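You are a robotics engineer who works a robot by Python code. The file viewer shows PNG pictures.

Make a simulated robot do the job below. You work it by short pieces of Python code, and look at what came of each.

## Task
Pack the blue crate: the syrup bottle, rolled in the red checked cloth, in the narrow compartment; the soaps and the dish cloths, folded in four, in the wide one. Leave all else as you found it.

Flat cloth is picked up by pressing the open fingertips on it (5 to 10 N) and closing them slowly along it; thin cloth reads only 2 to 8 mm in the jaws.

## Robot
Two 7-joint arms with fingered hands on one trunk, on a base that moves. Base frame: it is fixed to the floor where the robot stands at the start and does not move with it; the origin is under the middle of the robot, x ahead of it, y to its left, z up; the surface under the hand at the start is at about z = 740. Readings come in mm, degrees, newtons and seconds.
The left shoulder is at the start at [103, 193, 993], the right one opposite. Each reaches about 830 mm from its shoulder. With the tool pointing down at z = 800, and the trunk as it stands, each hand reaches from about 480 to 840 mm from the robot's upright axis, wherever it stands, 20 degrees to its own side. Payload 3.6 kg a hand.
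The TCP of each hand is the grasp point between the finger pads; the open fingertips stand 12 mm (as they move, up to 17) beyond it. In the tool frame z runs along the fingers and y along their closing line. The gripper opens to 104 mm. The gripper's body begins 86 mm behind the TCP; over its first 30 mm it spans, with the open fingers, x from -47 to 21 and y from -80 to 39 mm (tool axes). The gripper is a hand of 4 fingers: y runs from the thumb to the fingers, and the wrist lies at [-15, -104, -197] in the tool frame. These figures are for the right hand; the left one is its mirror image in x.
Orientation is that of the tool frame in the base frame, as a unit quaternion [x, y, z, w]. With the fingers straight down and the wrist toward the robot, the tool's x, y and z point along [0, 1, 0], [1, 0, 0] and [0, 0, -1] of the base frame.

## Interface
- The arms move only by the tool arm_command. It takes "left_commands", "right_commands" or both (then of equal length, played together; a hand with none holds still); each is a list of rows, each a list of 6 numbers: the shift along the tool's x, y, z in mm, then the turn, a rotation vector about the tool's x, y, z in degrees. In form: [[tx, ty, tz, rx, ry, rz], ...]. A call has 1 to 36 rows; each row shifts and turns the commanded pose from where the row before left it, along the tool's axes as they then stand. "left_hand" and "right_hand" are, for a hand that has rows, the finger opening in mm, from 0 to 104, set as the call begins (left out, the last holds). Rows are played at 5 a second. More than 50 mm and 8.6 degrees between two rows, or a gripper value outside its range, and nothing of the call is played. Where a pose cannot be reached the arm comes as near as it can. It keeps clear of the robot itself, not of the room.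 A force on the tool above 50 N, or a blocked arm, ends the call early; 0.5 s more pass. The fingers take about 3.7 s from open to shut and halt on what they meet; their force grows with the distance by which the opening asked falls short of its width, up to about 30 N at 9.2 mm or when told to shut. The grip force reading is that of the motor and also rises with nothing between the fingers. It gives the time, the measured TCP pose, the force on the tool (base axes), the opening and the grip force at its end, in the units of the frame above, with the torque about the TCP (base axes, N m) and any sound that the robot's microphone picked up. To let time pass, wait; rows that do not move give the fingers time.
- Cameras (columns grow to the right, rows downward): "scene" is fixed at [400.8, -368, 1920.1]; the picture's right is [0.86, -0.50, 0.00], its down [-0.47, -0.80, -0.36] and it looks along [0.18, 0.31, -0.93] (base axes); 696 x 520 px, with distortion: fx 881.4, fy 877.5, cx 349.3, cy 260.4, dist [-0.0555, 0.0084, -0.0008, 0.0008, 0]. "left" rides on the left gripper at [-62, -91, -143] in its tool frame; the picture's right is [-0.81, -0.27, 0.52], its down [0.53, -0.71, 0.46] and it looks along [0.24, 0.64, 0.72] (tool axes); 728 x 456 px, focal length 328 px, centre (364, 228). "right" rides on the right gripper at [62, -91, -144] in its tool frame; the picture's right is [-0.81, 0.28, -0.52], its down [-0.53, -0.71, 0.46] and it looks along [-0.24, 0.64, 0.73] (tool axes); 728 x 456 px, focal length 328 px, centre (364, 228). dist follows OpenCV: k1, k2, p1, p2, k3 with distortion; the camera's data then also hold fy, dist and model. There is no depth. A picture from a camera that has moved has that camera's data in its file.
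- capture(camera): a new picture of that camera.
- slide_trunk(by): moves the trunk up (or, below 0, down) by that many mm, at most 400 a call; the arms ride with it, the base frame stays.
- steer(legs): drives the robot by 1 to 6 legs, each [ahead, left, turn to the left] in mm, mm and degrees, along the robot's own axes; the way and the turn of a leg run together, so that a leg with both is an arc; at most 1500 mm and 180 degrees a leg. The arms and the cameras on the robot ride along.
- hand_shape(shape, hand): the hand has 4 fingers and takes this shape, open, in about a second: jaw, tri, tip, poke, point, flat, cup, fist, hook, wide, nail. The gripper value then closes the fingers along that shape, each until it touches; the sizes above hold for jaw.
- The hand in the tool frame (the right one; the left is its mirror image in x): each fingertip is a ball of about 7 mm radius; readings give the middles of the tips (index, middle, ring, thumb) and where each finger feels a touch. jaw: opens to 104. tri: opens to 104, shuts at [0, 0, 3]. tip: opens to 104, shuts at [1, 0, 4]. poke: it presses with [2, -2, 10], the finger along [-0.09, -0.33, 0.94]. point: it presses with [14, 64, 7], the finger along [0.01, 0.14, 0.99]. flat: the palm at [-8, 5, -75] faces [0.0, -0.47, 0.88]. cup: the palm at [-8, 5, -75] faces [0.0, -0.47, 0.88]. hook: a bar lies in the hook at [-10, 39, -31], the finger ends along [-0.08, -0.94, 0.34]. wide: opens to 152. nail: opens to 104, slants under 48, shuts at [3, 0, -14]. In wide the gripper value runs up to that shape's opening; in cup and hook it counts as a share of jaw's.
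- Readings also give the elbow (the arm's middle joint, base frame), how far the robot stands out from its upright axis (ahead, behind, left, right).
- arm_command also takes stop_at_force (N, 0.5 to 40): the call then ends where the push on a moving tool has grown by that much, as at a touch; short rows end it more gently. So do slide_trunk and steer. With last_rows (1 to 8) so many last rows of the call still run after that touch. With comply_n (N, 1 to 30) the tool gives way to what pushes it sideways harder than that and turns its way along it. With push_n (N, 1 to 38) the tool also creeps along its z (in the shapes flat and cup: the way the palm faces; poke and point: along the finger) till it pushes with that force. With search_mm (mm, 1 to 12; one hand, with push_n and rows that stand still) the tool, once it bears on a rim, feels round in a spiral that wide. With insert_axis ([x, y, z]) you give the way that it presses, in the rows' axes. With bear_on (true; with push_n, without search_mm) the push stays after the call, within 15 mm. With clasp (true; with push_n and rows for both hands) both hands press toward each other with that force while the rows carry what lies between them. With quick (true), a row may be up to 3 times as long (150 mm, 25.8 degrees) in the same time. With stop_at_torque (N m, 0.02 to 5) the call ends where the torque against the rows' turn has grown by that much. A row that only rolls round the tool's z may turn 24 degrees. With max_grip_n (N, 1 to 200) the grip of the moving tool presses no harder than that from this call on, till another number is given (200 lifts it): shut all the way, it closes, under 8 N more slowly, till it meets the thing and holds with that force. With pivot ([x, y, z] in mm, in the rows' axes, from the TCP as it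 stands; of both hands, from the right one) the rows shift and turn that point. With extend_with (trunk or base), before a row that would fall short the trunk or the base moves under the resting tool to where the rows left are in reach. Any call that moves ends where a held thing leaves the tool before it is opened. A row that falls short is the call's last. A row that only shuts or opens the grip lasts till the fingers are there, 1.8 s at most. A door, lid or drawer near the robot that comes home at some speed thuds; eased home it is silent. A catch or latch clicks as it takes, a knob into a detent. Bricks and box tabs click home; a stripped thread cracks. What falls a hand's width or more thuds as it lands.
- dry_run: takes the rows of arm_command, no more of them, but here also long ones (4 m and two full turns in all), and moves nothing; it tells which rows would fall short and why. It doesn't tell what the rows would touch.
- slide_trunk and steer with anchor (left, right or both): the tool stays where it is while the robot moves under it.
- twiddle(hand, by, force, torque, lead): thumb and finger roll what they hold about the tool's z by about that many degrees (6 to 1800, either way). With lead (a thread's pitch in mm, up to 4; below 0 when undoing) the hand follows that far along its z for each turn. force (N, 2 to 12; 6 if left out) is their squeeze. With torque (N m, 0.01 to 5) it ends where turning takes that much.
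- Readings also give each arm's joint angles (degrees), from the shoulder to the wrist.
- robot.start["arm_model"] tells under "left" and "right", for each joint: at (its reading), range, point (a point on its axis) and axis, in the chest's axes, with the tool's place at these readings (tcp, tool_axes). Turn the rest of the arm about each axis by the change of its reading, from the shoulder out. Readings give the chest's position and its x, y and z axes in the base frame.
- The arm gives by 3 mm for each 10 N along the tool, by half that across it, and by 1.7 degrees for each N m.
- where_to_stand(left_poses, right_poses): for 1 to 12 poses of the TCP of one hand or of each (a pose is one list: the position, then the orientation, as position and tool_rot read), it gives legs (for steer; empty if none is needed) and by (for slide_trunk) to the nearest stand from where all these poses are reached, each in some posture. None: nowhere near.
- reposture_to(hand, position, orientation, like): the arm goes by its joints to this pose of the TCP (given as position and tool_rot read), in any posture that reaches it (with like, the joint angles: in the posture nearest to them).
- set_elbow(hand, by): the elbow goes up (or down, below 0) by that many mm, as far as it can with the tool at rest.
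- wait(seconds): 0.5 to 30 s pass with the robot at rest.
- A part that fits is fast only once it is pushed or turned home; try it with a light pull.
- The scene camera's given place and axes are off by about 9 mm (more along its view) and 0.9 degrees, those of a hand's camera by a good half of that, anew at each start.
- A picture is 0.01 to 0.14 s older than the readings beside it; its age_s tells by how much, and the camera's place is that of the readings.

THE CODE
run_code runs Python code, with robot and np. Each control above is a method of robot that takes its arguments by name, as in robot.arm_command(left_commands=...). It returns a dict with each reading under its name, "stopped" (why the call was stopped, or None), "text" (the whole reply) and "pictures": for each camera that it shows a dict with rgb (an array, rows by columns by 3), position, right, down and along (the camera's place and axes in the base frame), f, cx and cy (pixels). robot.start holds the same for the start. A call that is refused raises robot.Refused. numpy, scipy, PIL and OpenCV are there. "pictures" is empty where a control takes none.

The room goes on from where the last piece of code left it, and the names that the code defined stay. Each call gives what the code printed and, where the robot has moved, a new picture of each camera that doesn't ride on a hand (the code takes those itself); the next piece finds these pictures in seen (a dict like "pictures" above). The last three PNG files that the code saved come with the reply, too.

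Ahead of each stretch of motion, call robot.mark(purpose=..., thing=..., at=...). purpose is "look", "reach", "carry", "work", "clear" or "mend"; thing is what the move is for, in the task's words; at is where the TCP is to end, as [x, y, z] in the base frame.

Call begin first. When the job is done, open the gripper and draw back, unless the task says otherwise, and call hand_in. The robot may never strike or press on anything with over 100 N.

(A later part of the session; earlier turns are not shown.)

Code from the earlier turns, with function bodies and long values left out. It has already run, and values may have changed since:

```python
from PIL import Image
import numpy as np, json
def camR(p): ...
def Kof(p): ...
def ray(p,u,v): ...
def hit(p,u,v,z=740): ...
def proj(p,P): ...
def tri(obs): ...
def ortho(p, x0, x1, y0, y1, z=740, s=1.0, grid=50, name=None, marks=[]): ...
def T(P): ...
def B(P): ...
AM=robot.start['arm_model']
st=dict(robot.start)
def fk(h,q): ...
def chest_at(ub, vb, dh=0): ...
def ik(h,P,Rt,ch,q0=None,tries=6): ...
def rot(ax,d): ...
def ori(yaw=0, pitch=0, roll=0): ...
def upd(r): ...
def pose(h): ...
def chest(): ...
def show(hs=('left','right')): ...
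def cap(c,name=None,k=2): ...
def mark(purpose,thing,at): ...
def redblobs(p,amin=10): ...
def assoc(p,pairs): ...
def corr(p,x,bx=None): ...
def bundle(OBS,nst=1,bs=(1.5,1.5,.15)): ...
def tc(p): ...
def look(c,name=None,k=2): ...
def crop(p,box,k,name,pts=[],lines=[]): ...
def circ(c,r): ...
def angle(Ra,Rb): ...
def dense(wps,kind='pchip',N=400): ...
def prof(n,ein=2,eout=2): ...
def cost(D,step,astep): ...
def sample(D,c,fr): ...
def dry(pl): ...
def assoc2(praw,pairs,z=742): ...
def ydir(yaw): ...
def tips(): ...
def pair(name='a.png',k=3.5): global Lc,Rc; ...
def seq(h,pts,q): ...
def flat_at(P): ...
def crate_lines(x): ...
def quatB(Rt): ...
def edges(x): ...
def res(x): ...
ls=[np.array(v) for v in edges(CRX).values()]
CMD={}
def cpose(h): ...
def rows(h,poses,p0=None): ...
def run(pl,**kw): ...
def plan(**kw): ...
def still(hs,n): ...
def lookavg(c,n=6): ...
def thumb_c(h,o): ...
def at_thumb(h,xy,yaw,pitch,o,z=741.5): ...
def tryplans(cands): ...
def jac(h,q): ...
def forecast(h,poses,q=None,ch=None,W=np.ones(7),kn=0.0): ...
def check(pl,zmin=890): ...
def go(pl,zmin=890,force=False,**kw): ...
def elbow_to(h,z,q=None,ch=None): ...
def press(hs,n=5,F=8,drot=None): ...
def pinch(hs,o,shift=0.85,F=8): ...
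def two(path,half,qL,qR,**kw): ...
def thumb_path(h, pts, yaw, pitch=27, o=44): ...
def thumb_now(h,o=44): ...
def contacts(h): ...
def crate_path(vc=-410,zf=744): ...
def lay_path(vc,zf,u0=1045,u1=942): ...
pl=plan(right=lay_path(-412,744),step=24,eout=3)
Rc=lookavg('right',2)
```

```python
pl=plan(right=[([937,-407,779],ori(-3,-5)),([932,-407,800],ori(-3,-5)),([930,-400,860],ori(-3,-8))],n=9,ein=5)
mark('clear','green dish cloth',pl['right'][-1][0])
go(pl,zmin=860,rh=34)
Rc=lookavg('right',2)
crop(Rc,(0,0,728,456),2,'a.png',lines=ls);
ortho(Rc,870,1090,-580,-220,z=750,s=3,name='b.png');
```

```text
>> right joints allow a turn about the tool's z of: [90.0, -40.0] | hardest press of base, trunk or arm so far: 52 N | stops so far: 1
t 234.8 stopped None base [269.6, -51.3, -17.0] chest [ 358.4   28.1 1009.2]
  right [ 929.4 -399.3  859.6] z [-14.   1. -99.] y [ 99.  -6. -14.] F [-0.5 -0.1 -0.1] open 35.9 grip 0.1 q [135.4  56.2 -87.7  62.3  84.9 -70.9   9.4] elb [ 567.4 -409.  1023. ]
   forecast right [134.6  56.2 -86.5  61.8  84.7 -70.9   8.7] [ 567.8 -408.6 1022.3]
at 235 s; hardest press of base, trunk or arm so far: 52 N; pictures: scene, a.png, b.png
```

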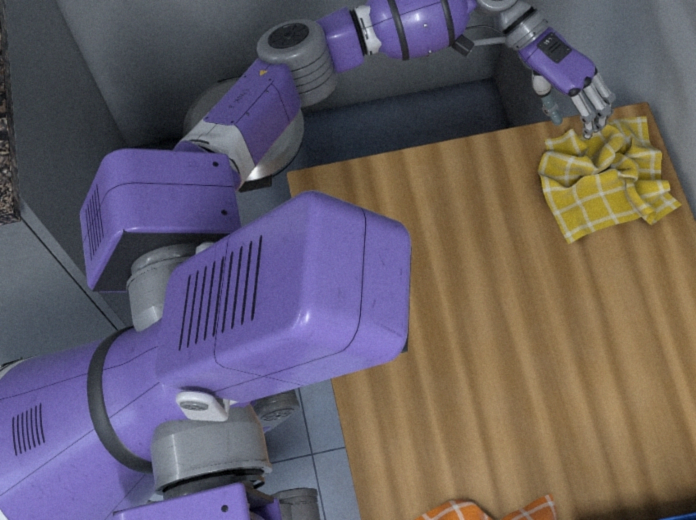

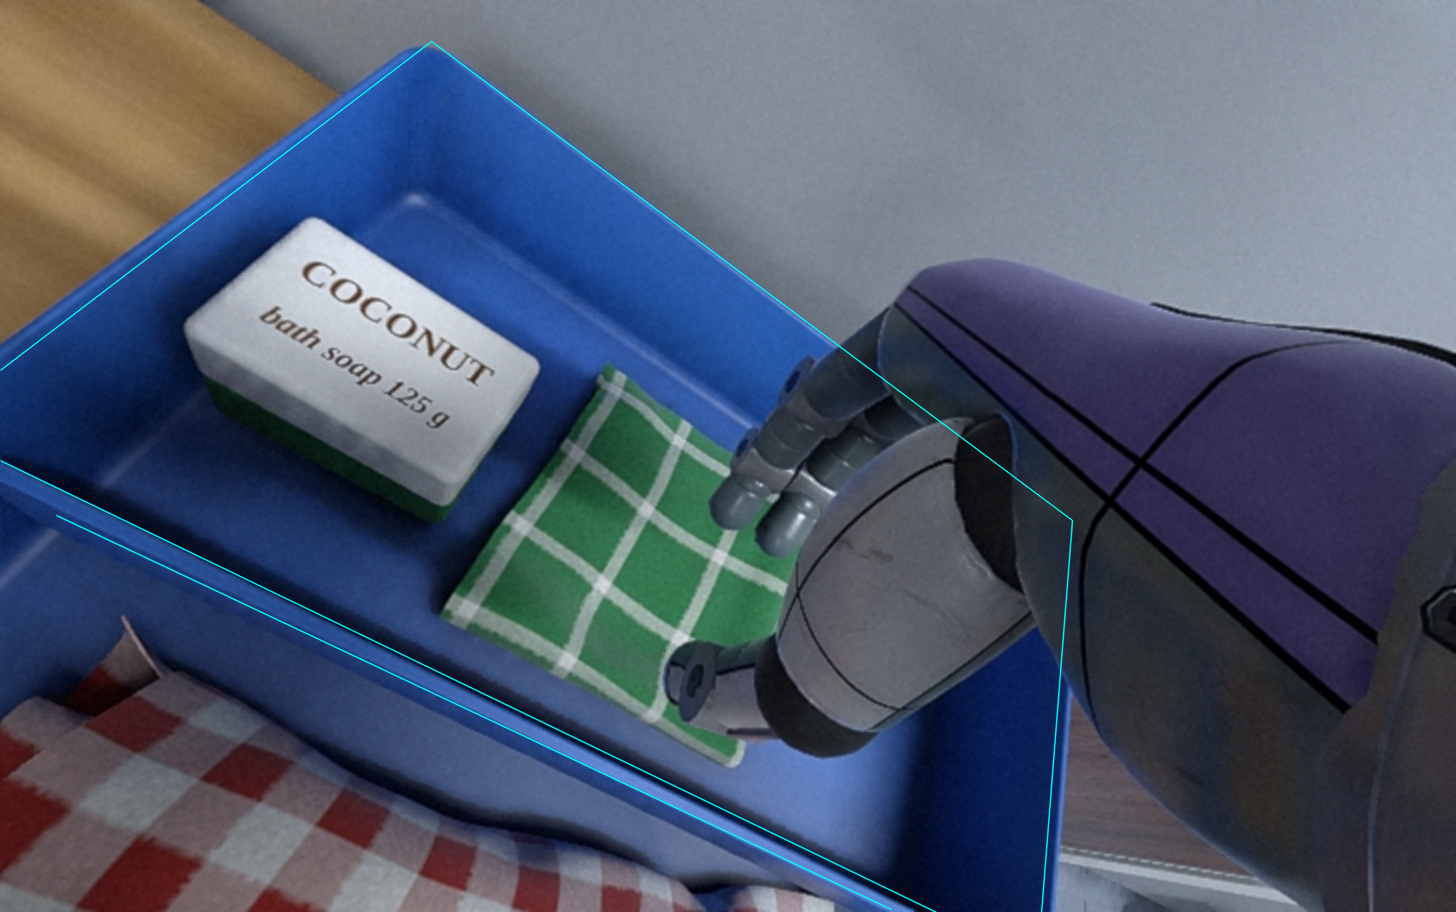

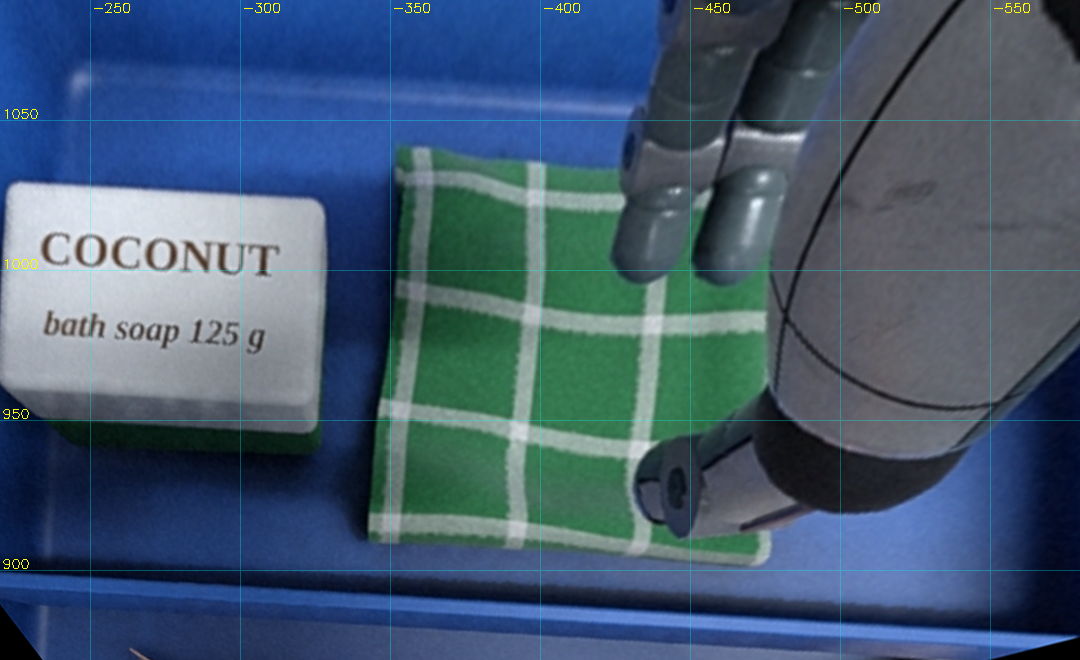

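```python
def hand_pts(h,P,Q,o=44):
    s=1 if h=='right' else -1
    pts=[]
    for x in (6,-11,-28):
        for y,z in ((o/2+7,4),(o/2+20,-15),(o/2+26,-33),(35,-65),(30,-100)): pts.append([s*x,y,z])
    pts+= [[0,-(o/2+8),3],[0,-45,-50],[s*62,-91,-144],[s*35,-85,-150],[-s*15,-104,-197]]
    return P+np.array(pts,float)@Q.T
def gap(pl,o=44):
    return [round(float(np.min(np.linalg.norm(hand_pts('left',*a,o)[:,None]-hand_pts('right',*b,o)[None],axis=2)))) for a,b in zip(pl['left'],pl['right'])]
Lc=lookavg('left',3)
ortho(Lc,880,1110,160,400,z=742,s=4,name='a.png',marks=[(936,343),(918,198)])
PL,QL=at_thumb('left',(936,343),-58,36,44,z=750); PR,QR=at_thumb('right',(918,198),58,27,44,z=748)
CMD.pop('left',None)
pl=plan(right=[([915,-250,878],ori(12,0)),([915,20,850],ori(42,16)),(PR+[-3,-14,30],QR),(PR,QR)],left=[(PL+[0,3,25],QL),(PL,QL)],step=44,astep=8,eout=3)
print(len(pl['right']),check(pl,860),gap(pl))
# the drag after it
st0={'left':(PL-[0,0,8],QL),'right':(PR-[0,0,6],QR)}
def tp(h,lst): return [at_thumb(h,(u,v),y,p,44,z=741.5) for u,v,y,p in lst]
drag=dict(left=tp('left',[(895,330,-59,35),(850,314,-62,33),(760,282,-66,30),(668,250,-70,27)]),right=tp('right',[(917,150,62,27),(905,98,70,27),(830,66,80,27),(742,34,88,27)]))
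pd=plan(**drag,start=st0,step=22)
for h in pd:
    q=forecast(h,pl[h])[-1][0]; F=forecast(h,pd[h],q=q)
    lo,hi=np.array(AM[h]['range']).T; Qs=np.array([f[0] for f in F])
    print(h,np.round(np.minimum(Qs-lo,hi-Qs).min(0)),np.round(min(f[1][2] for f in F)),np.round(F[-1][0]),np.round(F[-1][1]),np.round(F[-1][2]))
print([round(np.linalg.norm((a[0]+a[1]@thumb_c('left',44))-(b[0]+b[1]@thumb_c('right',44)))) for a,b in zip(pd['left'],pd['right'])])
```

```text
18 {'left': (array([ 94.5,  47.7, -42.3,  48.2, 131.2, -67.8, -82.5]), array([575.3, 437.1, 890.5]), array([856.3, 505.5, 877.1])), 'right': (array([115.8,   7.4, -88.4,  66.8,  75.4, -21.3,   3.7]), array([ 679.2, -177.7,  931.2]), array([849.8,  54.2, 901.8]))} [646, 627, 598, 567, 523, 480, 436, 393, 351, 308, 266, 225, 184, 143, 102, 73, 62, 59]
left [ 78.  53. 105.  19.   9.  49.  82.] 882.0 [ 55.  94. -41. 125. 155. -32. -90.] [ 397.  533. 1007.] [631. 405. 895.]
right [ 55.  31.  59.  35.  53.  76. 126.] 891.0 [101.  44. -74. 109. 111. -39. -46.] [ 591. -363.  892.] [ 755. -125.  895.]
[150, 159, 175, 191, 208, 223, 228, 229, 228, 227, 228, 228, 228, 228, 228, 228]
at 235 s; hardest press of base, trunk or arm so far: 52 N; pictures: a.png
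```

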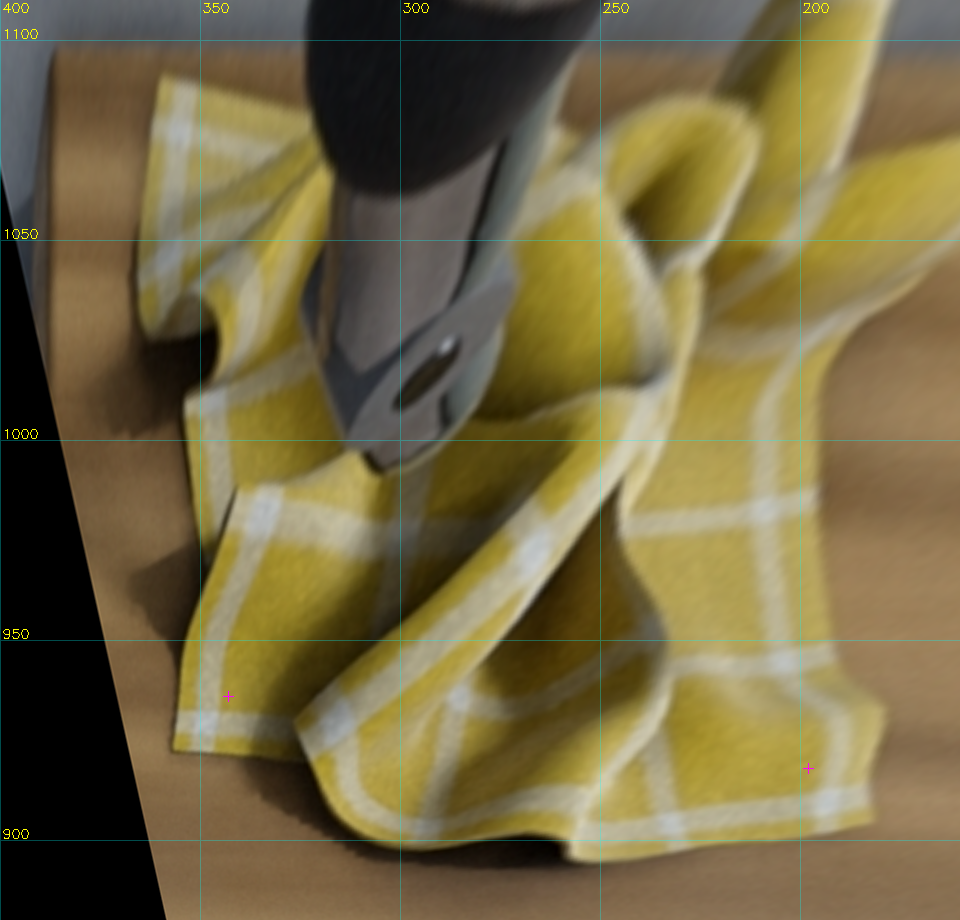

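```python
mark('reach','yellow dish cloth',PR)
go(pl,zmin=860,rh=44)
Lc=look('left');Rc=look('right')
print(thumb_now('left'),thumb_now('right'))
Image.fromarray(np.vstack([crop(Lc,(0,0,728,456),1.5,None,pts=[(936,343,741)]),crop(Rc,(0,0,728,456),1.5,None,pts=[(918,198,741)])])).save('b.png')
```

```text
>> left joints allow a turn about the tool's z of: [10.0, -40.0] | right joints allow a turn about the tool's z of: [0.0, 0.0] | hardest press of base, trunk or arm so far: 52 N | stops so far: 1
t 238.8 stopped None base [269.6, -51.3, -17.0] chest [ 358.5   28.2 1009.1]
  left [949.9 328.  779.3] z [ 32. -50. -81.] y [ 43. -69.  59.] F [-0.7  0.6 -0.8] open 45.4 grip 0.1 q [ 94.1  47.7 -41.5  48.3 130.6 -67.9 -82.6] elb [575.3 437.3 890. ]
  right [934.7 217.3 770.6] z [ 24.  38. -89.] y [47. 76. 45.] F [ 0.3 -0.   0. ] open 44.1 grip 0.0 q [116.    7.1 -88.9  66.3  76.  -21.    3.5] elb [ 679.2 -176.1  931. ]
   forecast left [ 94.5  47.7 -42.3  48.2 131.2 -67.8 -82.5] [575.3 437.1 890.5]
   forecast right [115.8   7.4 -88.4  66.8  75.4 -21.3   3.7] [ 679.2 -177.7  931.2]
[936.3 343.4 750.3] [918.8 198.1 745.2]
at 239 s; hardest press of base, trunk or arm so far: 52 N; pictures: scene, b.png
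```

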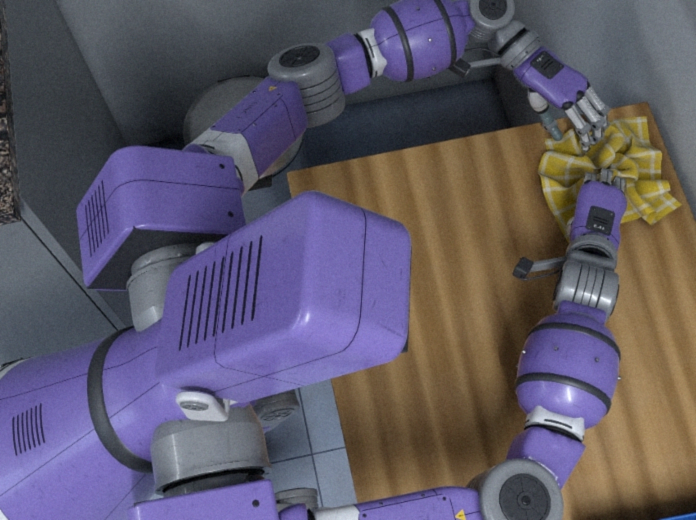

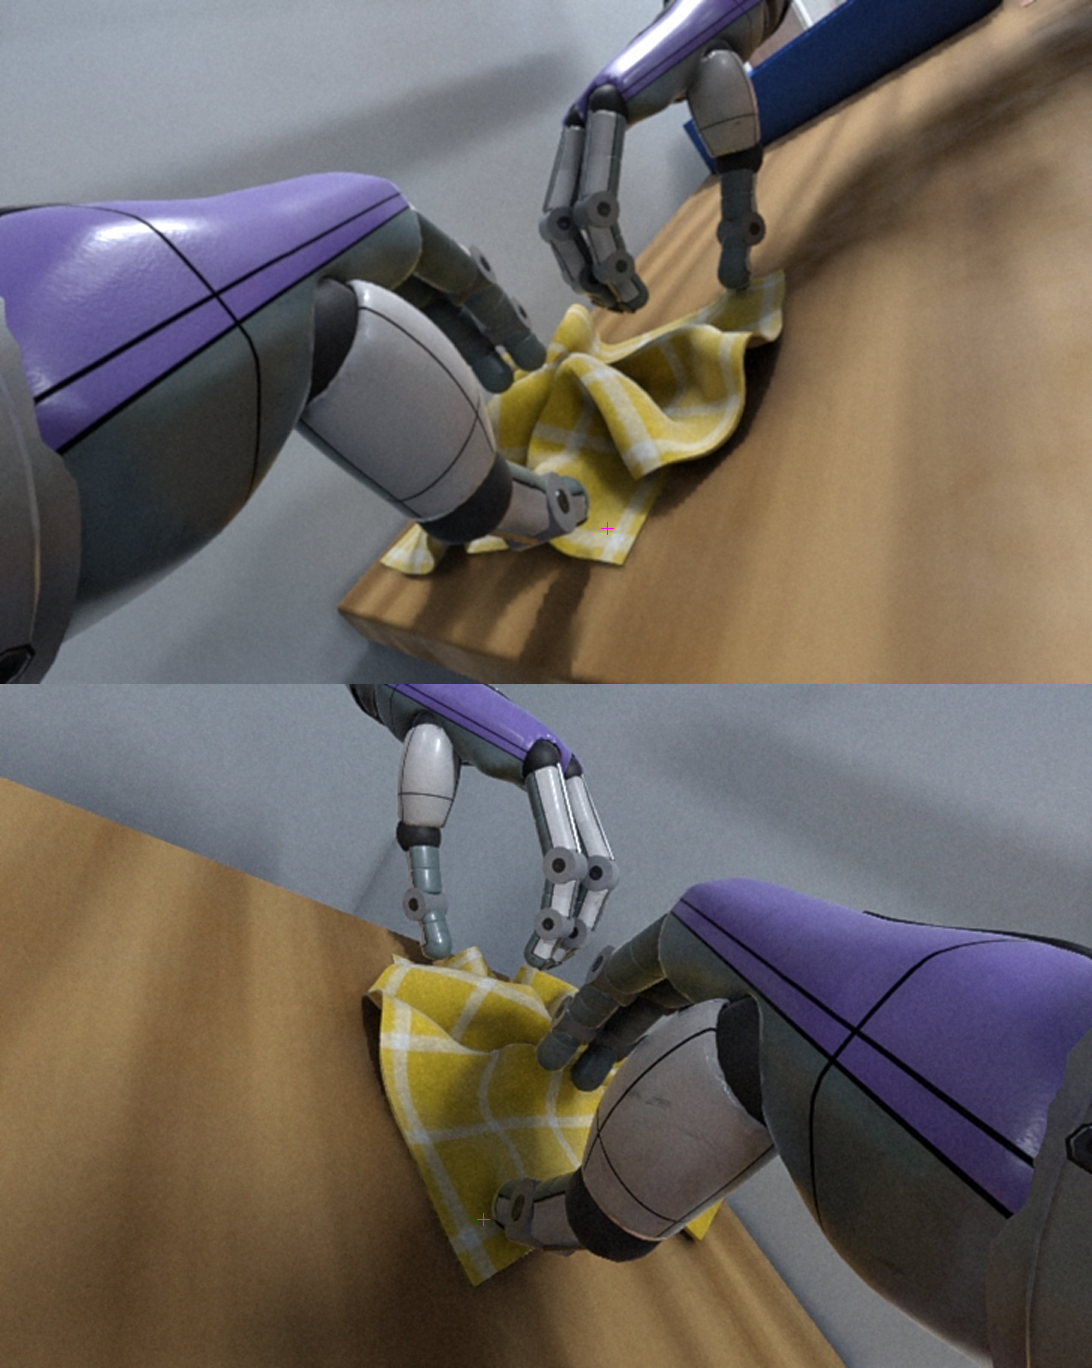

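```python
def drop_rows(h,dz):
    P,Q=cpose(h); return [float(x) for x in Q.T@np.array([0,0,-dz])]+[0,0,0]
def thumb_press(hs,F=4,n=4,zt=742.0):
    a={h+'_commands':[drop_rows(h,max(0,thumb_now(h)[2]-zt-1.5))]+[[0]*6]*(n-1) for h in hs}
    r=upd(robot.arm_command(**a,push_n=F)); [CMD.pop(h,None) for h in hs]; show(hs); print([thumb_now(h) for h in hs]); return r
def tp(h,lst):
    z=thumb_now(h)[2]
    return [at_thumb(h,(u,v),y,p,44,z=z) for u,v,y,p in lst]
mark('work','yellow dish cloth',[742,58,767])
thumb_press(['left','right'])
```

```text
t 240.1 stopped None base [269.6, -51.3, -17.0] chest [ 358.    28.  1009.2]
  left [951.7 324.6 768.6] z [ 32. -50. -81.] y [ 43. -69.  59.] F [-1.1  1.3  2.1] open 45.0 grip 0.1 q [ 93.6  46.4 -41.2  46.8 130.3 -67.9 -84. ] elb [578.  431.9 885. ]
  right [935.7 220.1 765.4] z [ 24.  38. -89.] y [47. 76. 45.] F [-0.2 -0.7  3.2] open 44.3 grip 0.1 q [115.4   6.2 -88.9  64.8  76.8 -20.6   2.1] elb [ 678.7 -171.1  928. ]
[array([938. , 340.1, 739.6]), array([919.8, 200.9, 740. ])]
at 240 s; hardest press of base, trunk or arm so far: 52 N; pictures: scene
```

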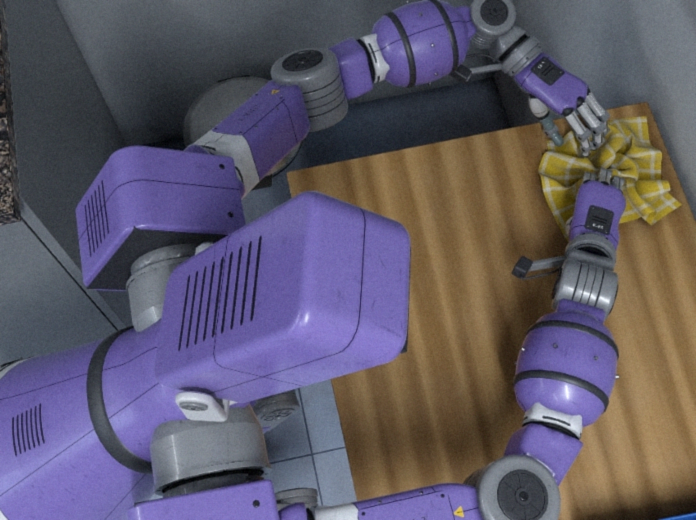

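```python
drag=dict(left=tp('left',[(895,329,-59,35),(850,314,-62,33),(760,282,-66,30),(672,251,-68,27)]),right=tp('right',[(917,153,62,27),(904,102,70,27),(829,70,78,27),(745,39,84,27)]))
pl=plan(**drag,step=22)
print([round(np.linalg.norm((a[0]+a[1]@thumb_c('left',44))-(b[0]+b[1]@thumb_c('right',44)))) for a,b in zip(pl['left'],pl['right'])])
s_=still(['left','right'],1); pl={h:s_[h]+pl[h] for h in pl}
go(pl,zmin=860,push_n=4)
print(thumb_now('left'),thumb_now('right'))
S=lookavg('scene',3)
ortho(S,600,1110,-100,400,s=2.2,name='a.png')
Lc=look('left');Rc=look('right')
Image.fromarray(np.vstack([Lc['rgb'],Rc['rgb']])).resize((1092,1368)).save('b.png')
```

```text
[145, 156, 173, 191, 208, 221, 224, 224, 223, 223, 224, 224, 224, 224, 224]
>> left_touch: [-, -, -, [-5.1, -34.8, 11.8]] | left joints allow a turn about the tool's z of: [170.0, -50.0] | right joints allow a turn about the tool's z of: [10.0, -160.0] | hardest press of base, trunk or arm so far: 52 N | stops so far: 1
t 244.0 stopped None base [269.5, -51.3, -17.0] chest [ 357.7   28.  1009.2]
  left [685.5 230.2 766.7] z [ 17. -42. -89.] y [ 33. -83.  45.] F [1.8 1.1 5.7] open 47.1 grip 0.0 q [ 45.1  95.3 -31.6 124.6 157.4 -29.9 -91.9] elb [ 399.9  532.2 1013. ]
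  right [756.3  68.1 762.7] z [  6.  45. -89.] y [10. 89. 45.] F [ 1.8  0.7 15.5] open 49.4 grip 0.0 q [ 98.5  42.6 -72.2 109.2 102.1 -36.6 -37.9] elb [ 592.1 -356.5  882. ]
   forecast left [ 52.7  94.3 -39.  124.6 155.5 -30.2 -90.1] [ 397.2  532.9 1007.7]
   forecast right [102.4  44.6 -77.  110.4 106.2 -33.7 -39.7] [ 592.4 -364.9  897.7]
[673.2 251.9 741.3] [750.5  43.9 737.3]
at 244 s; hardest press of base, trunk or arm so far: 52 N; pictures: scene, a.png, b.png
```

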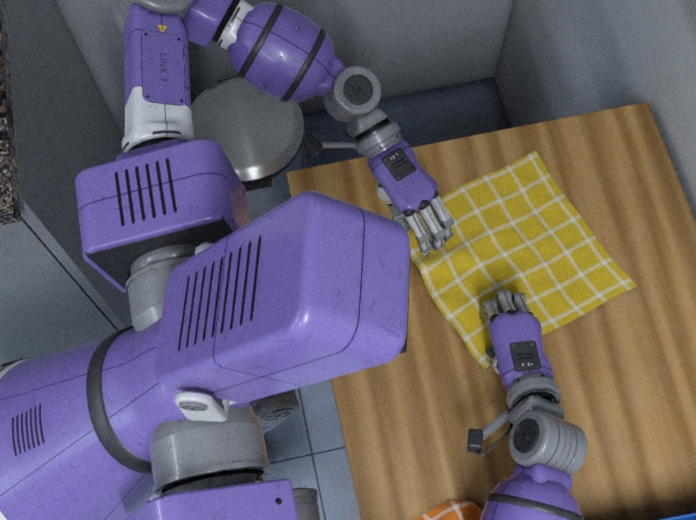

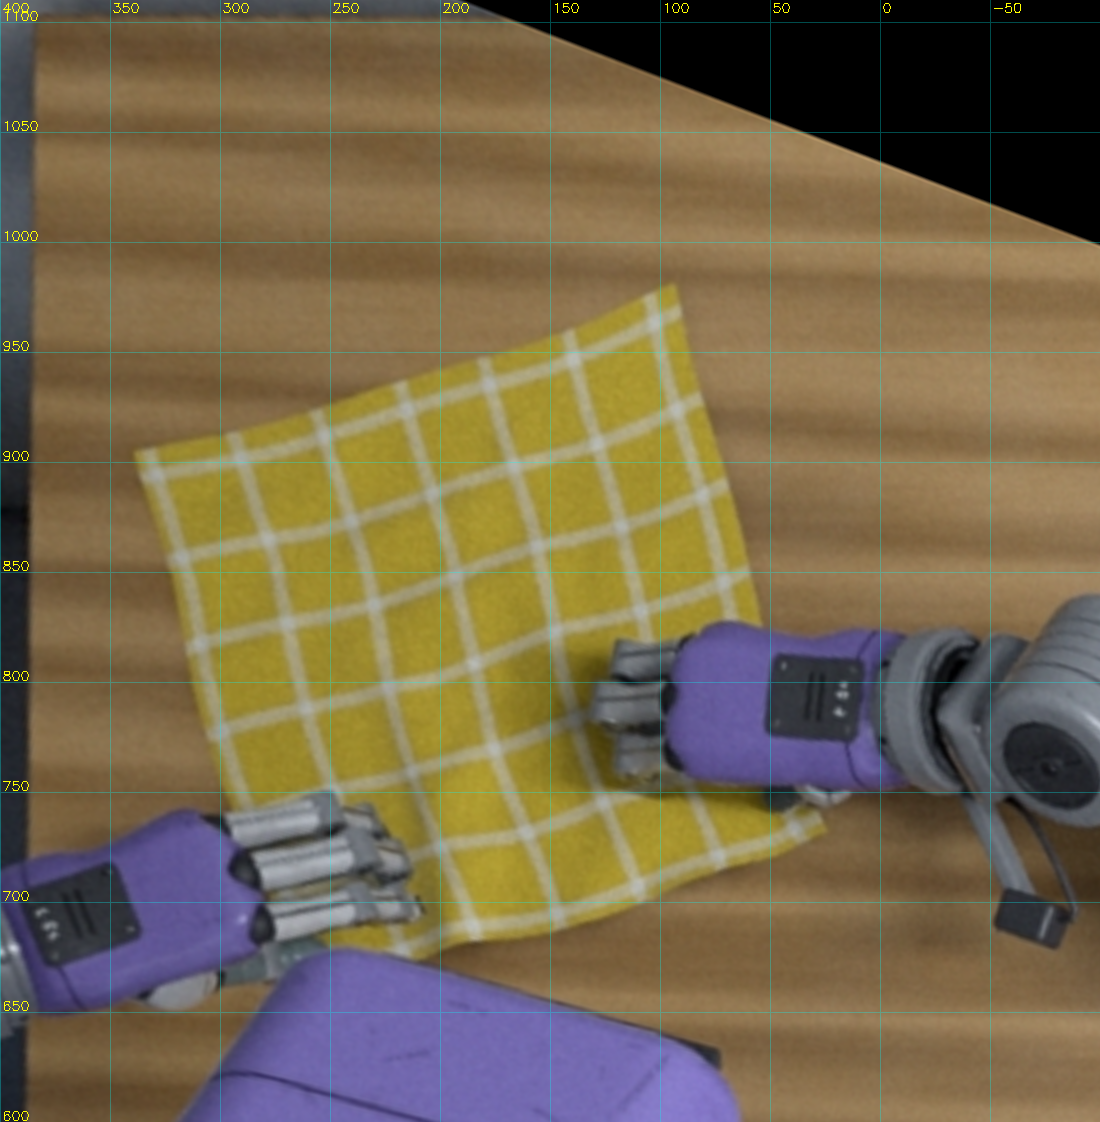

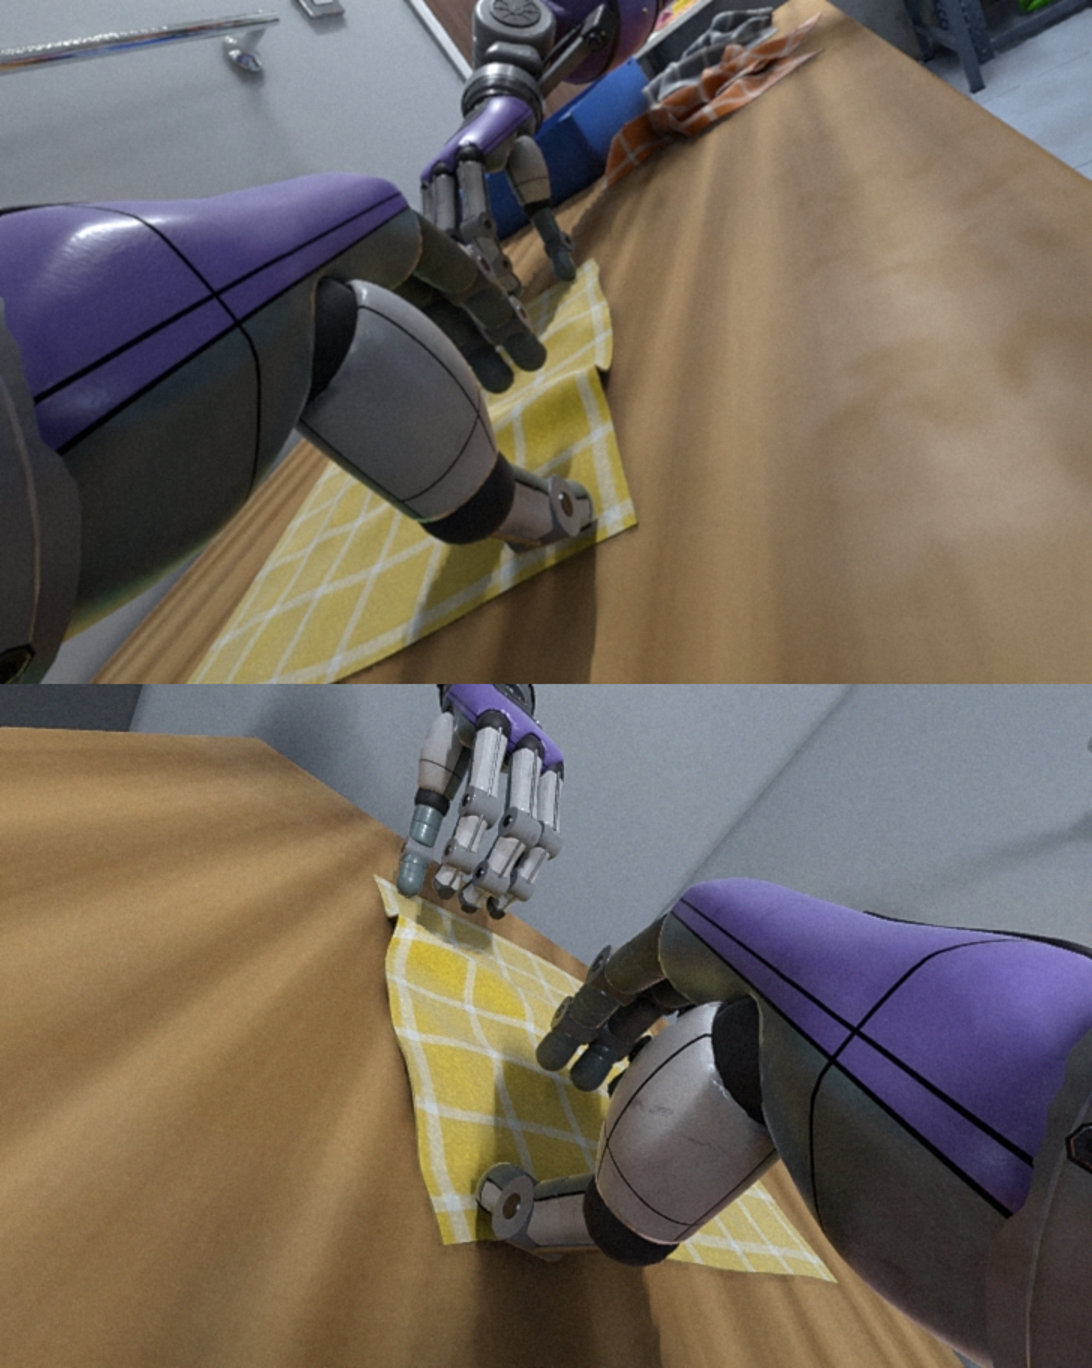

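```python
def fix_cmd(hs):
    for h in hs:
        P,Q=pose(h); F=T(st[h+'_wrist_force']); CMD[h]=(P+Q[:,2]*0.33*max(0,-F@Q[:,2]),Q)
fix_cmd(['left','right'])
yw=16.4; Q0=ori(yw,-0.3)
PLm=np.array([789.5,266.5,764]);PRm=np.array([839.5,96.5,764])
pL,qL_=cpose('left');pR,qR_=cpose('right')
pl=plan(left=[(pL+[0,0,25],qL_),([750,262,800],ori(-15,8)),(PLm+[0,0,14],ori(yw-4,0)),(PLm,Q0)],
        right=[(pR+[0,0,28],qR_),([805,72,800],ori(42,8)),(PRm+[0,0,14],ori(yw+3,0)),(PRm,Q0)],step=35,astep=8,eout=3)
print(len(pl['left']),gap(pl)); 
for h in pl:
    F=forecast(h,pl[h]); print(h); [print(np.round(f[0]),np.round(f[1])) for f in F[::2]]
print(check(pl,860))
```

```text
15 [114, 114, 117, 119, 123, 128, 133, 138, 145, 149, 126, 92, 70, 58, 53]
left
[ 46.  97. -31. 125. 158. -30. -91.] [ 398.  532. 1020.]
[ 44. 103. -28. 130. 159. -21. -82.] [ 395.  527. 1058.]
[ 34. 114. -20. 135. 161.  -5. -71.] [ 412.  510. 1111.]
[ 25. 126. -13. 138. 170.  11. -62.] [ 446.  475. 1165.]
[ 18. 140.  -6. 138. 184.  22. -54.] [ 485.  424. 1208.]
[ 11. 153.  -1. 134. 200.  25. -45.] [ 527.  362. 1231.]
[  6. 163.   1. 129. 214.  24. -39.] [ 558.  312. 1234.]
[  2. 164.   2. 128. 218.  28. -36.] [ 574.  303. 1224.]
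right
[ 99.  42. -72. 109. 102. -37. -37.] [ 594. -356.  885.]
[106.  43. -75. 113.  92. -36. -19.] [ 603. -358.  910.]
[110.  41. -78. 116.  72. -41.   9.] [ 614. -351.  926.]
[112.  37. -77. 117.  59. -52.  29.] [ 629. -332.  930.]
[114.  32. -78. 115.  52. -64.  43.] [ 645. -307.  937.]
[116.  24. -79. 108.  50. -74.  52.] [ 663. -267.  942.]
[116.  17. -80. 100.  48. -80.  61.] [ 673. -233.  940.]
[115.  16. -81. 100.  45. -81.  65.] [ 673. -226.  932.]
Traceback (most recent call last):
  File "code109", line 14, in <module>
    print(check(pl,860))
          ~~~~~^^^^^^^^
  File "code62", line 9, in check
    raise RuntimeError(f'{h} forecast: margins {mg} elbow zmin {E[:,2].min():.0f} j2max {Qs[:,1].max():.0f} end {F[-1]}')
RuntimeError: left forecast: margins [ 68.3 -17.3 116.    5.5 -53.6  85.1  81.1] elbow zmin 1020 j2max 164 end (array([  2.3, 164.3,   2.1, 128.3, 217.6,  27.8, -35.5]), array([ 574.3,  302.9, 1223.9]), array([686.1, 251.8, 961.8]))
at 244 s; hardest press of base, trunk or arm so far: 52 N; pictures: none, as the robot has not moved
```

```python
print(ik('left',PLm,Q0,chest(),np.array([110,60,-85,124,45,-80,80.])))
def margins(h,poses,q=None,ch=None):
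    F=forecast(h,poses,q=q,ch=ch); lo,hi=np.array(AM[h]['range']).T; Qs=np.array([f[0] for f in F])
    return np.round(np.minimum(Qs-lo,hi-Qs).min(0)),round(min(f[1][2] for f in F)),np.round(F[-1][0]),np.round(F[-1][1])
for wps in ([([720,235,795],ori(-66,5)),([775,250,795],ori(-30,-8))],[([740,235,795],ori(-68,0)),([790,250,795],ori(-30,-15))],[([760,225,795],ori(-68,5)),([810,245,795],ori(-25,-10))],[([720,220,795],ori(-68,-5)),([780,240,795],ori(-25,-20))]):
    p_=plan(left=[(pL+[0,0,22],qL_)]+wps+[(PLm+[0,0,14],ori(yw-4,-2)),(PLm,Q0)],step=35,astep=8,eout=3)
    print(len(p_['left']),margins('left',p_['left']))
for z in (960,930,900):
    q=elbow_to('left',z); print(z,np.round(q),margins('left',pl['left'],q=q))
```

```text
(0.0, array([110.5,  65.7, -77.2, 128.3,  46.3, -84.5,  79.6]), array([525.3, 492.3, 956.5]))
17 (array([ 67., -37., 116.,  16., -15.,  80.,  81.]), 1021, array([  1., 184.,  -9., 128., 179.,  20.,  16.]), array([ 585.,  201., 1228.]))
18 (array([43., 21., 95., 16.,  6., 54., 72.]), 1000, array([-14., 126.,  37., 128.,  53., -61., 100.]), array([ 544.,  463., 1099.]))
18 (array([ 78.,  51., 105.,  16.,   6.,  19.,  81.]), 877, array([ 81.,  57., -42., 128.,  39., -96.,  67.]), array([518., 472., 877.]))
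19 (array([ 67., -39., 116.,  16.,  -9.,  82.,  81.]), 1021, array([  1., 186., -11., 128., 173.,  21.,  23.]), array([ 586.,  190., 1226.]))
960 [ 175.   97. -154.  125.  137.  -36.  -74.] (array([-4., 48., -5.,  6., 29., 48., 77.]), 958, array([ 156.,   60., -131.,  128.,   52.,  -67.,   95.]), array([ 539.,  479., 1063.]))
930 [ 188.  102. -164.  125.  129.  -41.  -67.] (array([-17.,  45., -14.,   6.,  36.,  51.,  75.]), 934, array([ 161.,   58., -137.,  128.,   52.,  -64.,   97.]), array([ 541.,  473., 1080.]))
900 [ 194.  108. -166.  125.  122.  -47.  -61.] (array([-24.,  39., -17.,   6.,  42.,  53.,  73.]), 906, array([ 164.,   56., -141.,  128.,   53.,  -62.,   99.]), array([ 543.,  467., 1092.]))
at 244 s; hardest press of base, trunk or arm so far: 52 N; pictures: none, as the robot has not moved
```

```python
wl=[(pL+[4,-1,20],qL_),([760,228,795],ori(-66,10)),([812,246,797],ori(-25,-4)),(PLm+[2,-1,14],ori(yw-5,-1)),(PLm,Q0)]
pl=plan(left=wl,right=[(pR+[0,0,28],qR_),([805,62,800],ori(48,8)),(PRm+[0,-3,14],ori(yw+3,0)),(PRm,Q0)],step=38,astep=8.2,eout=3)
print(len(pl['left']),gap(pl)); 
F=forecast('left',pl['left']); [print(np.round(f[0]),np.round(f[1])) for f in F]
print(margins('right',pl['right']))
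```

```text
16 [113, 104, 93, 87, 90, 97, 104, 113, 121, 129, 135, 118, 91, 71, 59, 53]
[ 46.  96. -30. 125. 157. -30. -90.] [ 399.  532. 1019.]
[ 40.  90. -16. 124. 138. -35. -68.] [405. 532. 990.]
[ 60.  73. -21. 119. 108. -56. -40.] [440. 515. 913.]
[ 75.  65. -29. 114.  97. -68. -29.] [485. 496. 895.]
[ 81.  61. -33. 113.  90. -72. -20.] [505. 486. 894.]
[ 84.  60. -35. 113.  83. -74. -10.] [515. 481. 895.]
[ 86.  59. -36. 113.  78. -76.  -1.] [523. 477. 896.]
[ 87.  58. -38. 114.  72. -79.   8.] [528. 475. 896.]
[ 88.  57. -38. 115.  67. -81.  17.] [531. 473. 897.]
[ 88.  58. -39. 117.  63. -83.  26.] [529. 474. 896.]
[ 87.  58. -39. 120.  58. -85.  36.] [525. 476. 895.]
[ 85.  59. -39. 123.  53. -88.  45.] [521. 478. 893.]
[ 84.  59. -40. 126.  48. -91.  54.] [518. 477. 890.]
[ 83.  58. -40. 127.  44. -94.  61.] [519. 475. 885.]
[ 82.  58. -41. 128.  41. -96.  65.] [519. 473. 880.]
[ 81.  57. -42. 128.  39. -96.  67.] [518. 472. 876.]
(array([ 52.,  39.,  65.,  29.,  62.,  35., 106.]), 885, array([116.,  16., -82., 100.,  46., -80.,  66.]), array([ 674., -227.,  938.]))
at 244 s; hardest press of base, trunk or arm so far: 52 N; pictures: none, as the robot has not moved
```

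```python
mark('reach','yellow dish cloth',PRm)
go(pl,zmin=860)
def midview(name='a.png',u0=680,u1=1000,v0=20,v1=350,z=741.5):
    global Lc,Rc
    Lc=lookavg('left',2);Rc=lookavg('right',2)
    mk=[]
    for h in ('left','right'):
        c=contacts(h); m=((c[0]+c[1])/2+c[3])/2; mk+=c+[m]; print(h,'mid',np.round(m,1))
    Image.fromarray(np.hstack([ortho(Lc,u0,u1,v0,v1,z=z,s=2.5,marks=mk),ortho(Rc,u0,u1,v0,v1,z=z,s=2.5,marks=mk)])).save(name)
midview()
S=lookavg('scene',3)
ortho(S,600,1020,-30,390,s=2.5,name='b.png');
```

```text
>> left joints allow a turn about the tool's z of: [230.0, -100.0] | right joints allow a turn about the tool's z of: [110.0, -120.0] | hardest press of base, trunk or arm so far: 52 N | stops so far: 1
t 247.7 stopped None base [269.6, -51.3, -17.0] chest [ 358.4   28.2 1009.5]
  left [789.3 266.7 762.1] z [  -2.   -1. -100.] y [96. 28. -2.] F [ 0.2  0.2 -0.1] open 46.0 grip 0.0 q [ 80.5  57.3 -41.3 128.   39.9 -96.   66.8] elb [517.6 472.  876. ]
  right [837.6  94.6 759.1] z [  -1.    0. -100.] y [96. 29. -1.] F [-0.   0.1  0.1] open 45.2 grip 0.2 q [115.7  17.  -82.7 100.   46.1 -79.8  66.3] elb [ 673.7 -230.1  935. ]
   forecast left [ 81.   57.2 -41.8 128.3  39.2 -96.4  66.9] [518.3 471.5 876.2]
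   forecast right [116.2  16.4 -82.5  99.5  46.1 -80.3  66.3] [ 673.7 -226.7  937.7]
left mid [788.8 268.1 758.6]
right mid [837.5  93.6 755.5]
at 248 s; hardest press of base, trunk or arm so far: 52 N; pictures: scene, a.png, b.png
```

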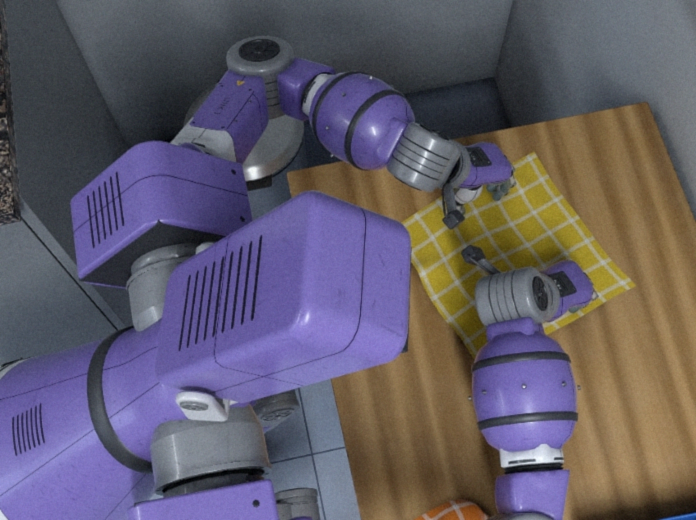

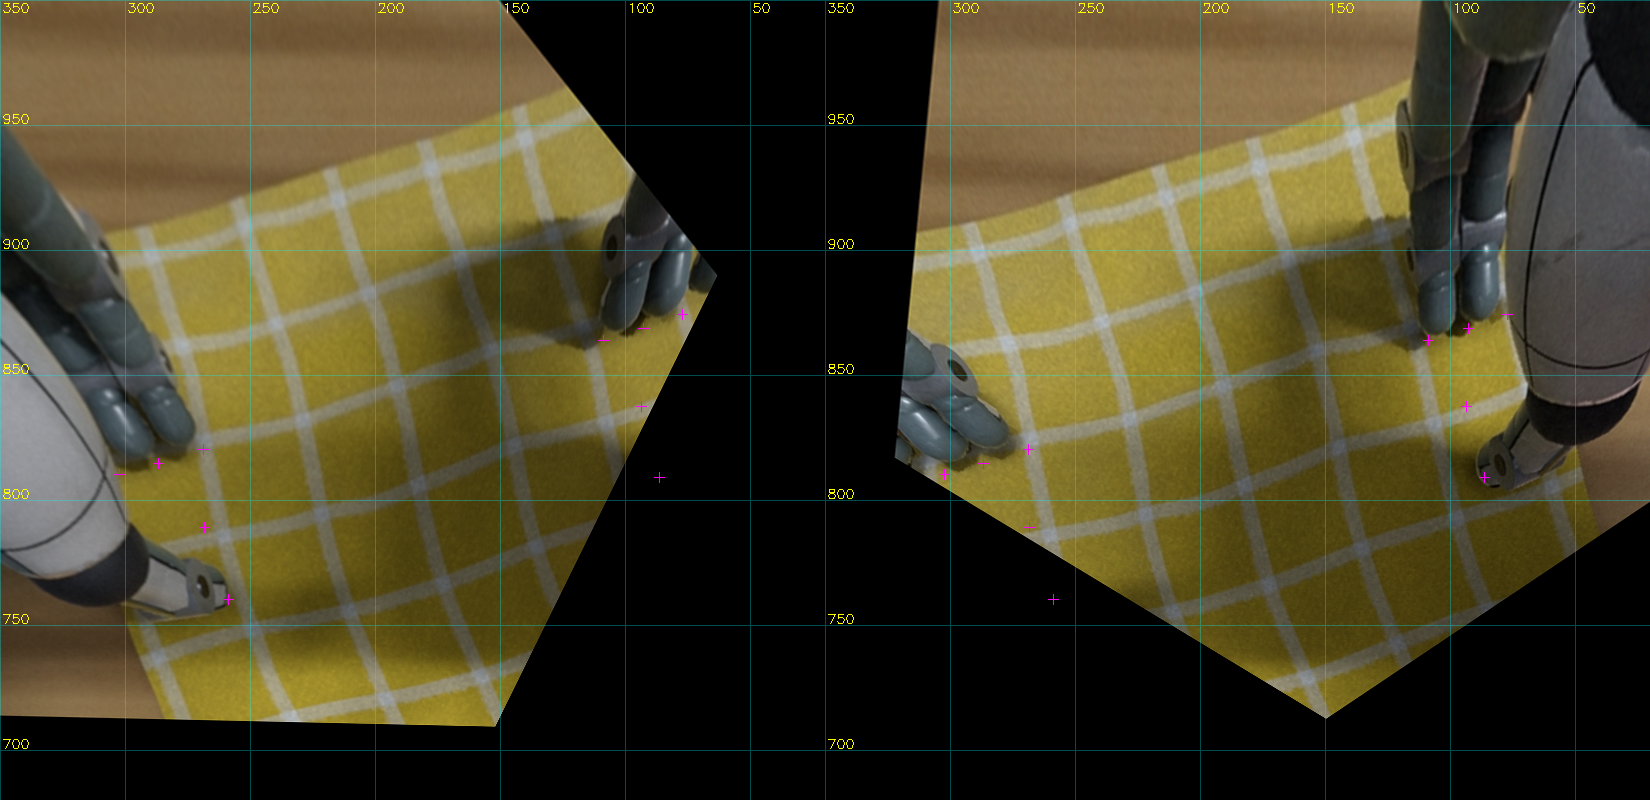

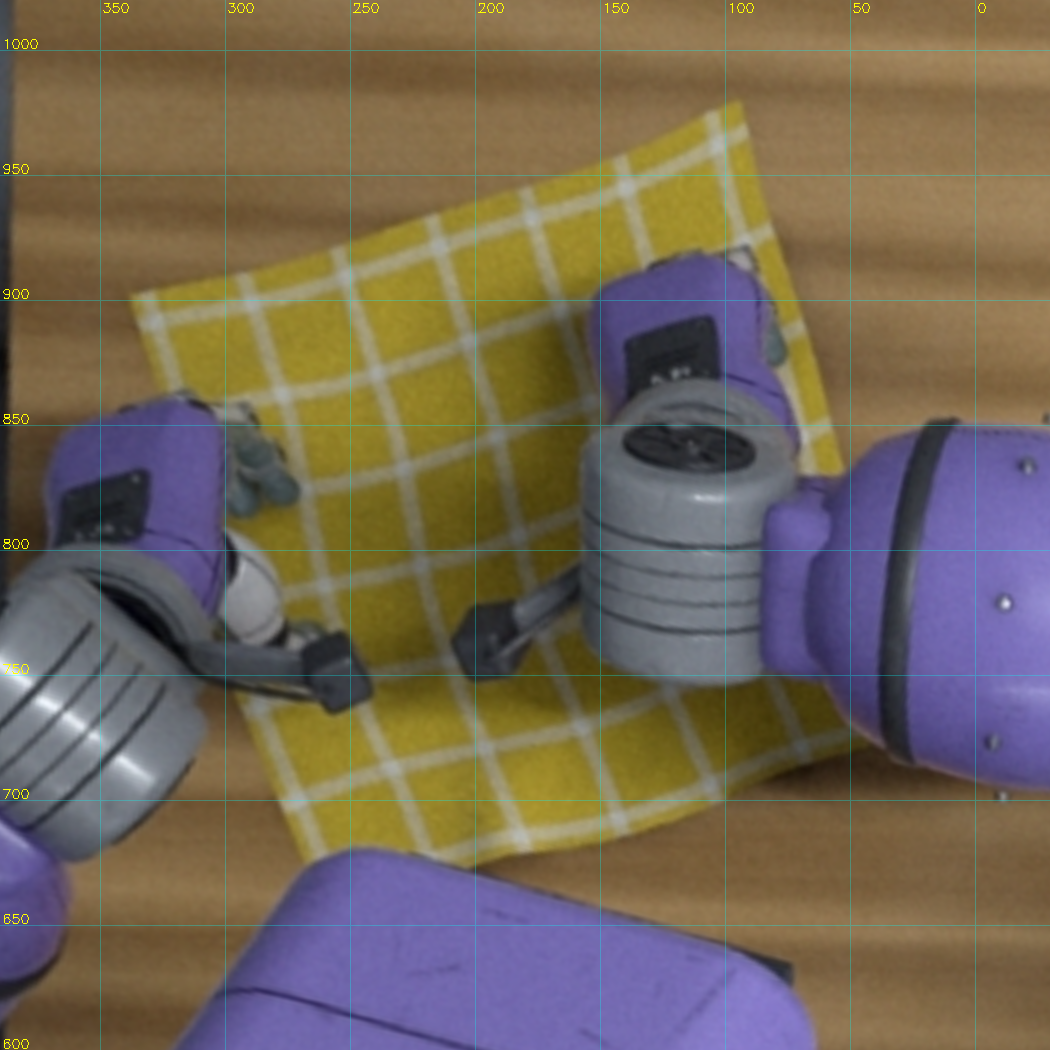

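```python
def settle_press(tg,F=8,n=6):
    # tg: hand -> (xy of TCP, orientation); first row corrects from the measured pose
    a={}
    for h,(xy,Q) in tg.items():
        P,Q1=pose(h); z=max(P[2]-4,757) if P[2]>757 else P[2]
        a[h+'_commands']=rows(h,[(np.array([xy[0],xy[1],z]),Q)],p0=(P,Q1))+[[0]*6]*(n-1)
    r=upd(robot.arm_command(**a,push_n=F)); [CMD.pop(h,None) for h in tg]; show(list(tg)); return r
mark('work','yellow dish cloth',[837,95,752])
settle_press({'left':((787,266),ori(16.4,-0.3)),'right':((836.7,95),ori(16.4,-0.3))})
pinch(['left','right'],44,shift=0.0,F=8)
Lc=look('left');Rc=look('right')
Image.fromarray(np.vstack([Lc['rgb'],Rc['rgb']])).resize((1092,1368)).save('b.png')
S=lookavg('scene',2)
ortho(S,600,1020,-30,390,s=2.5,name='a.png');
```

```text
t 249.4 stopped None base [269.6, -51.3, -17.0] chest [ 357.7   27.9 1009.5]
  left [787.3 265.4 751.8] z [   1.    1. -100.] y [96. 28.  1.] F [1.5 0.2 6.4] open 37.6 grip 1.4 q [ 78.7  57.4 -42.4 128.9  36.4 -94.9  67.8] elb [513.5 471.7 871. ]
  right [836.8  95.4 752.5] z [  -0.    0. -100.] y [96. 29. -0.] F [ 0.3 -0.6  8.6] open 42.8 grip 0.1 q [114.9  16.9 -83.2 100.2  44.4 -79.4  66.9] elb [ 672.5 -229.4  930. ]
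t 253.7 stopped None base [269.6, -51.3, -17.0] chest [ 357.4   27.9 1009.6]
  left [787.4 266.2 752.8] z [   0.    0. -100.] y [96. 28.  0.] F [-0.4  1.9  8.3] open 0.8 grip 30.1 q [ 78.8  57.4 -42.2 128.8  36.7 -95.   67.6] elb [513.5 471.7 871. ]
  right [836.2  95.5 752.3] z [  -0.    0. -100.] y [96. 29. -0.] F [-0.3 -0.7  8.6] open 0.0 grip 30.3 q [114.7  17.  -83.1 100.3  44.3 -79.4  66.8] elb [ 671.5 -229.7  929. ]
[[-7.1, 9.7, 4.2], [11.3, 2.6, 2.6], [28.3, 2.7, 0.3], [-2.5, 2.4, -1.5]] [[6.1, 1.5, 4.0], [-9.7, 1.5, 4.4], [-26.8, -0.8, 0.3], [-0.4, -8.5, 2.7]]
at 254 s; hardest press of base, trunk or arm so far: 52 N; pictures: scene, b.png, a.png
```

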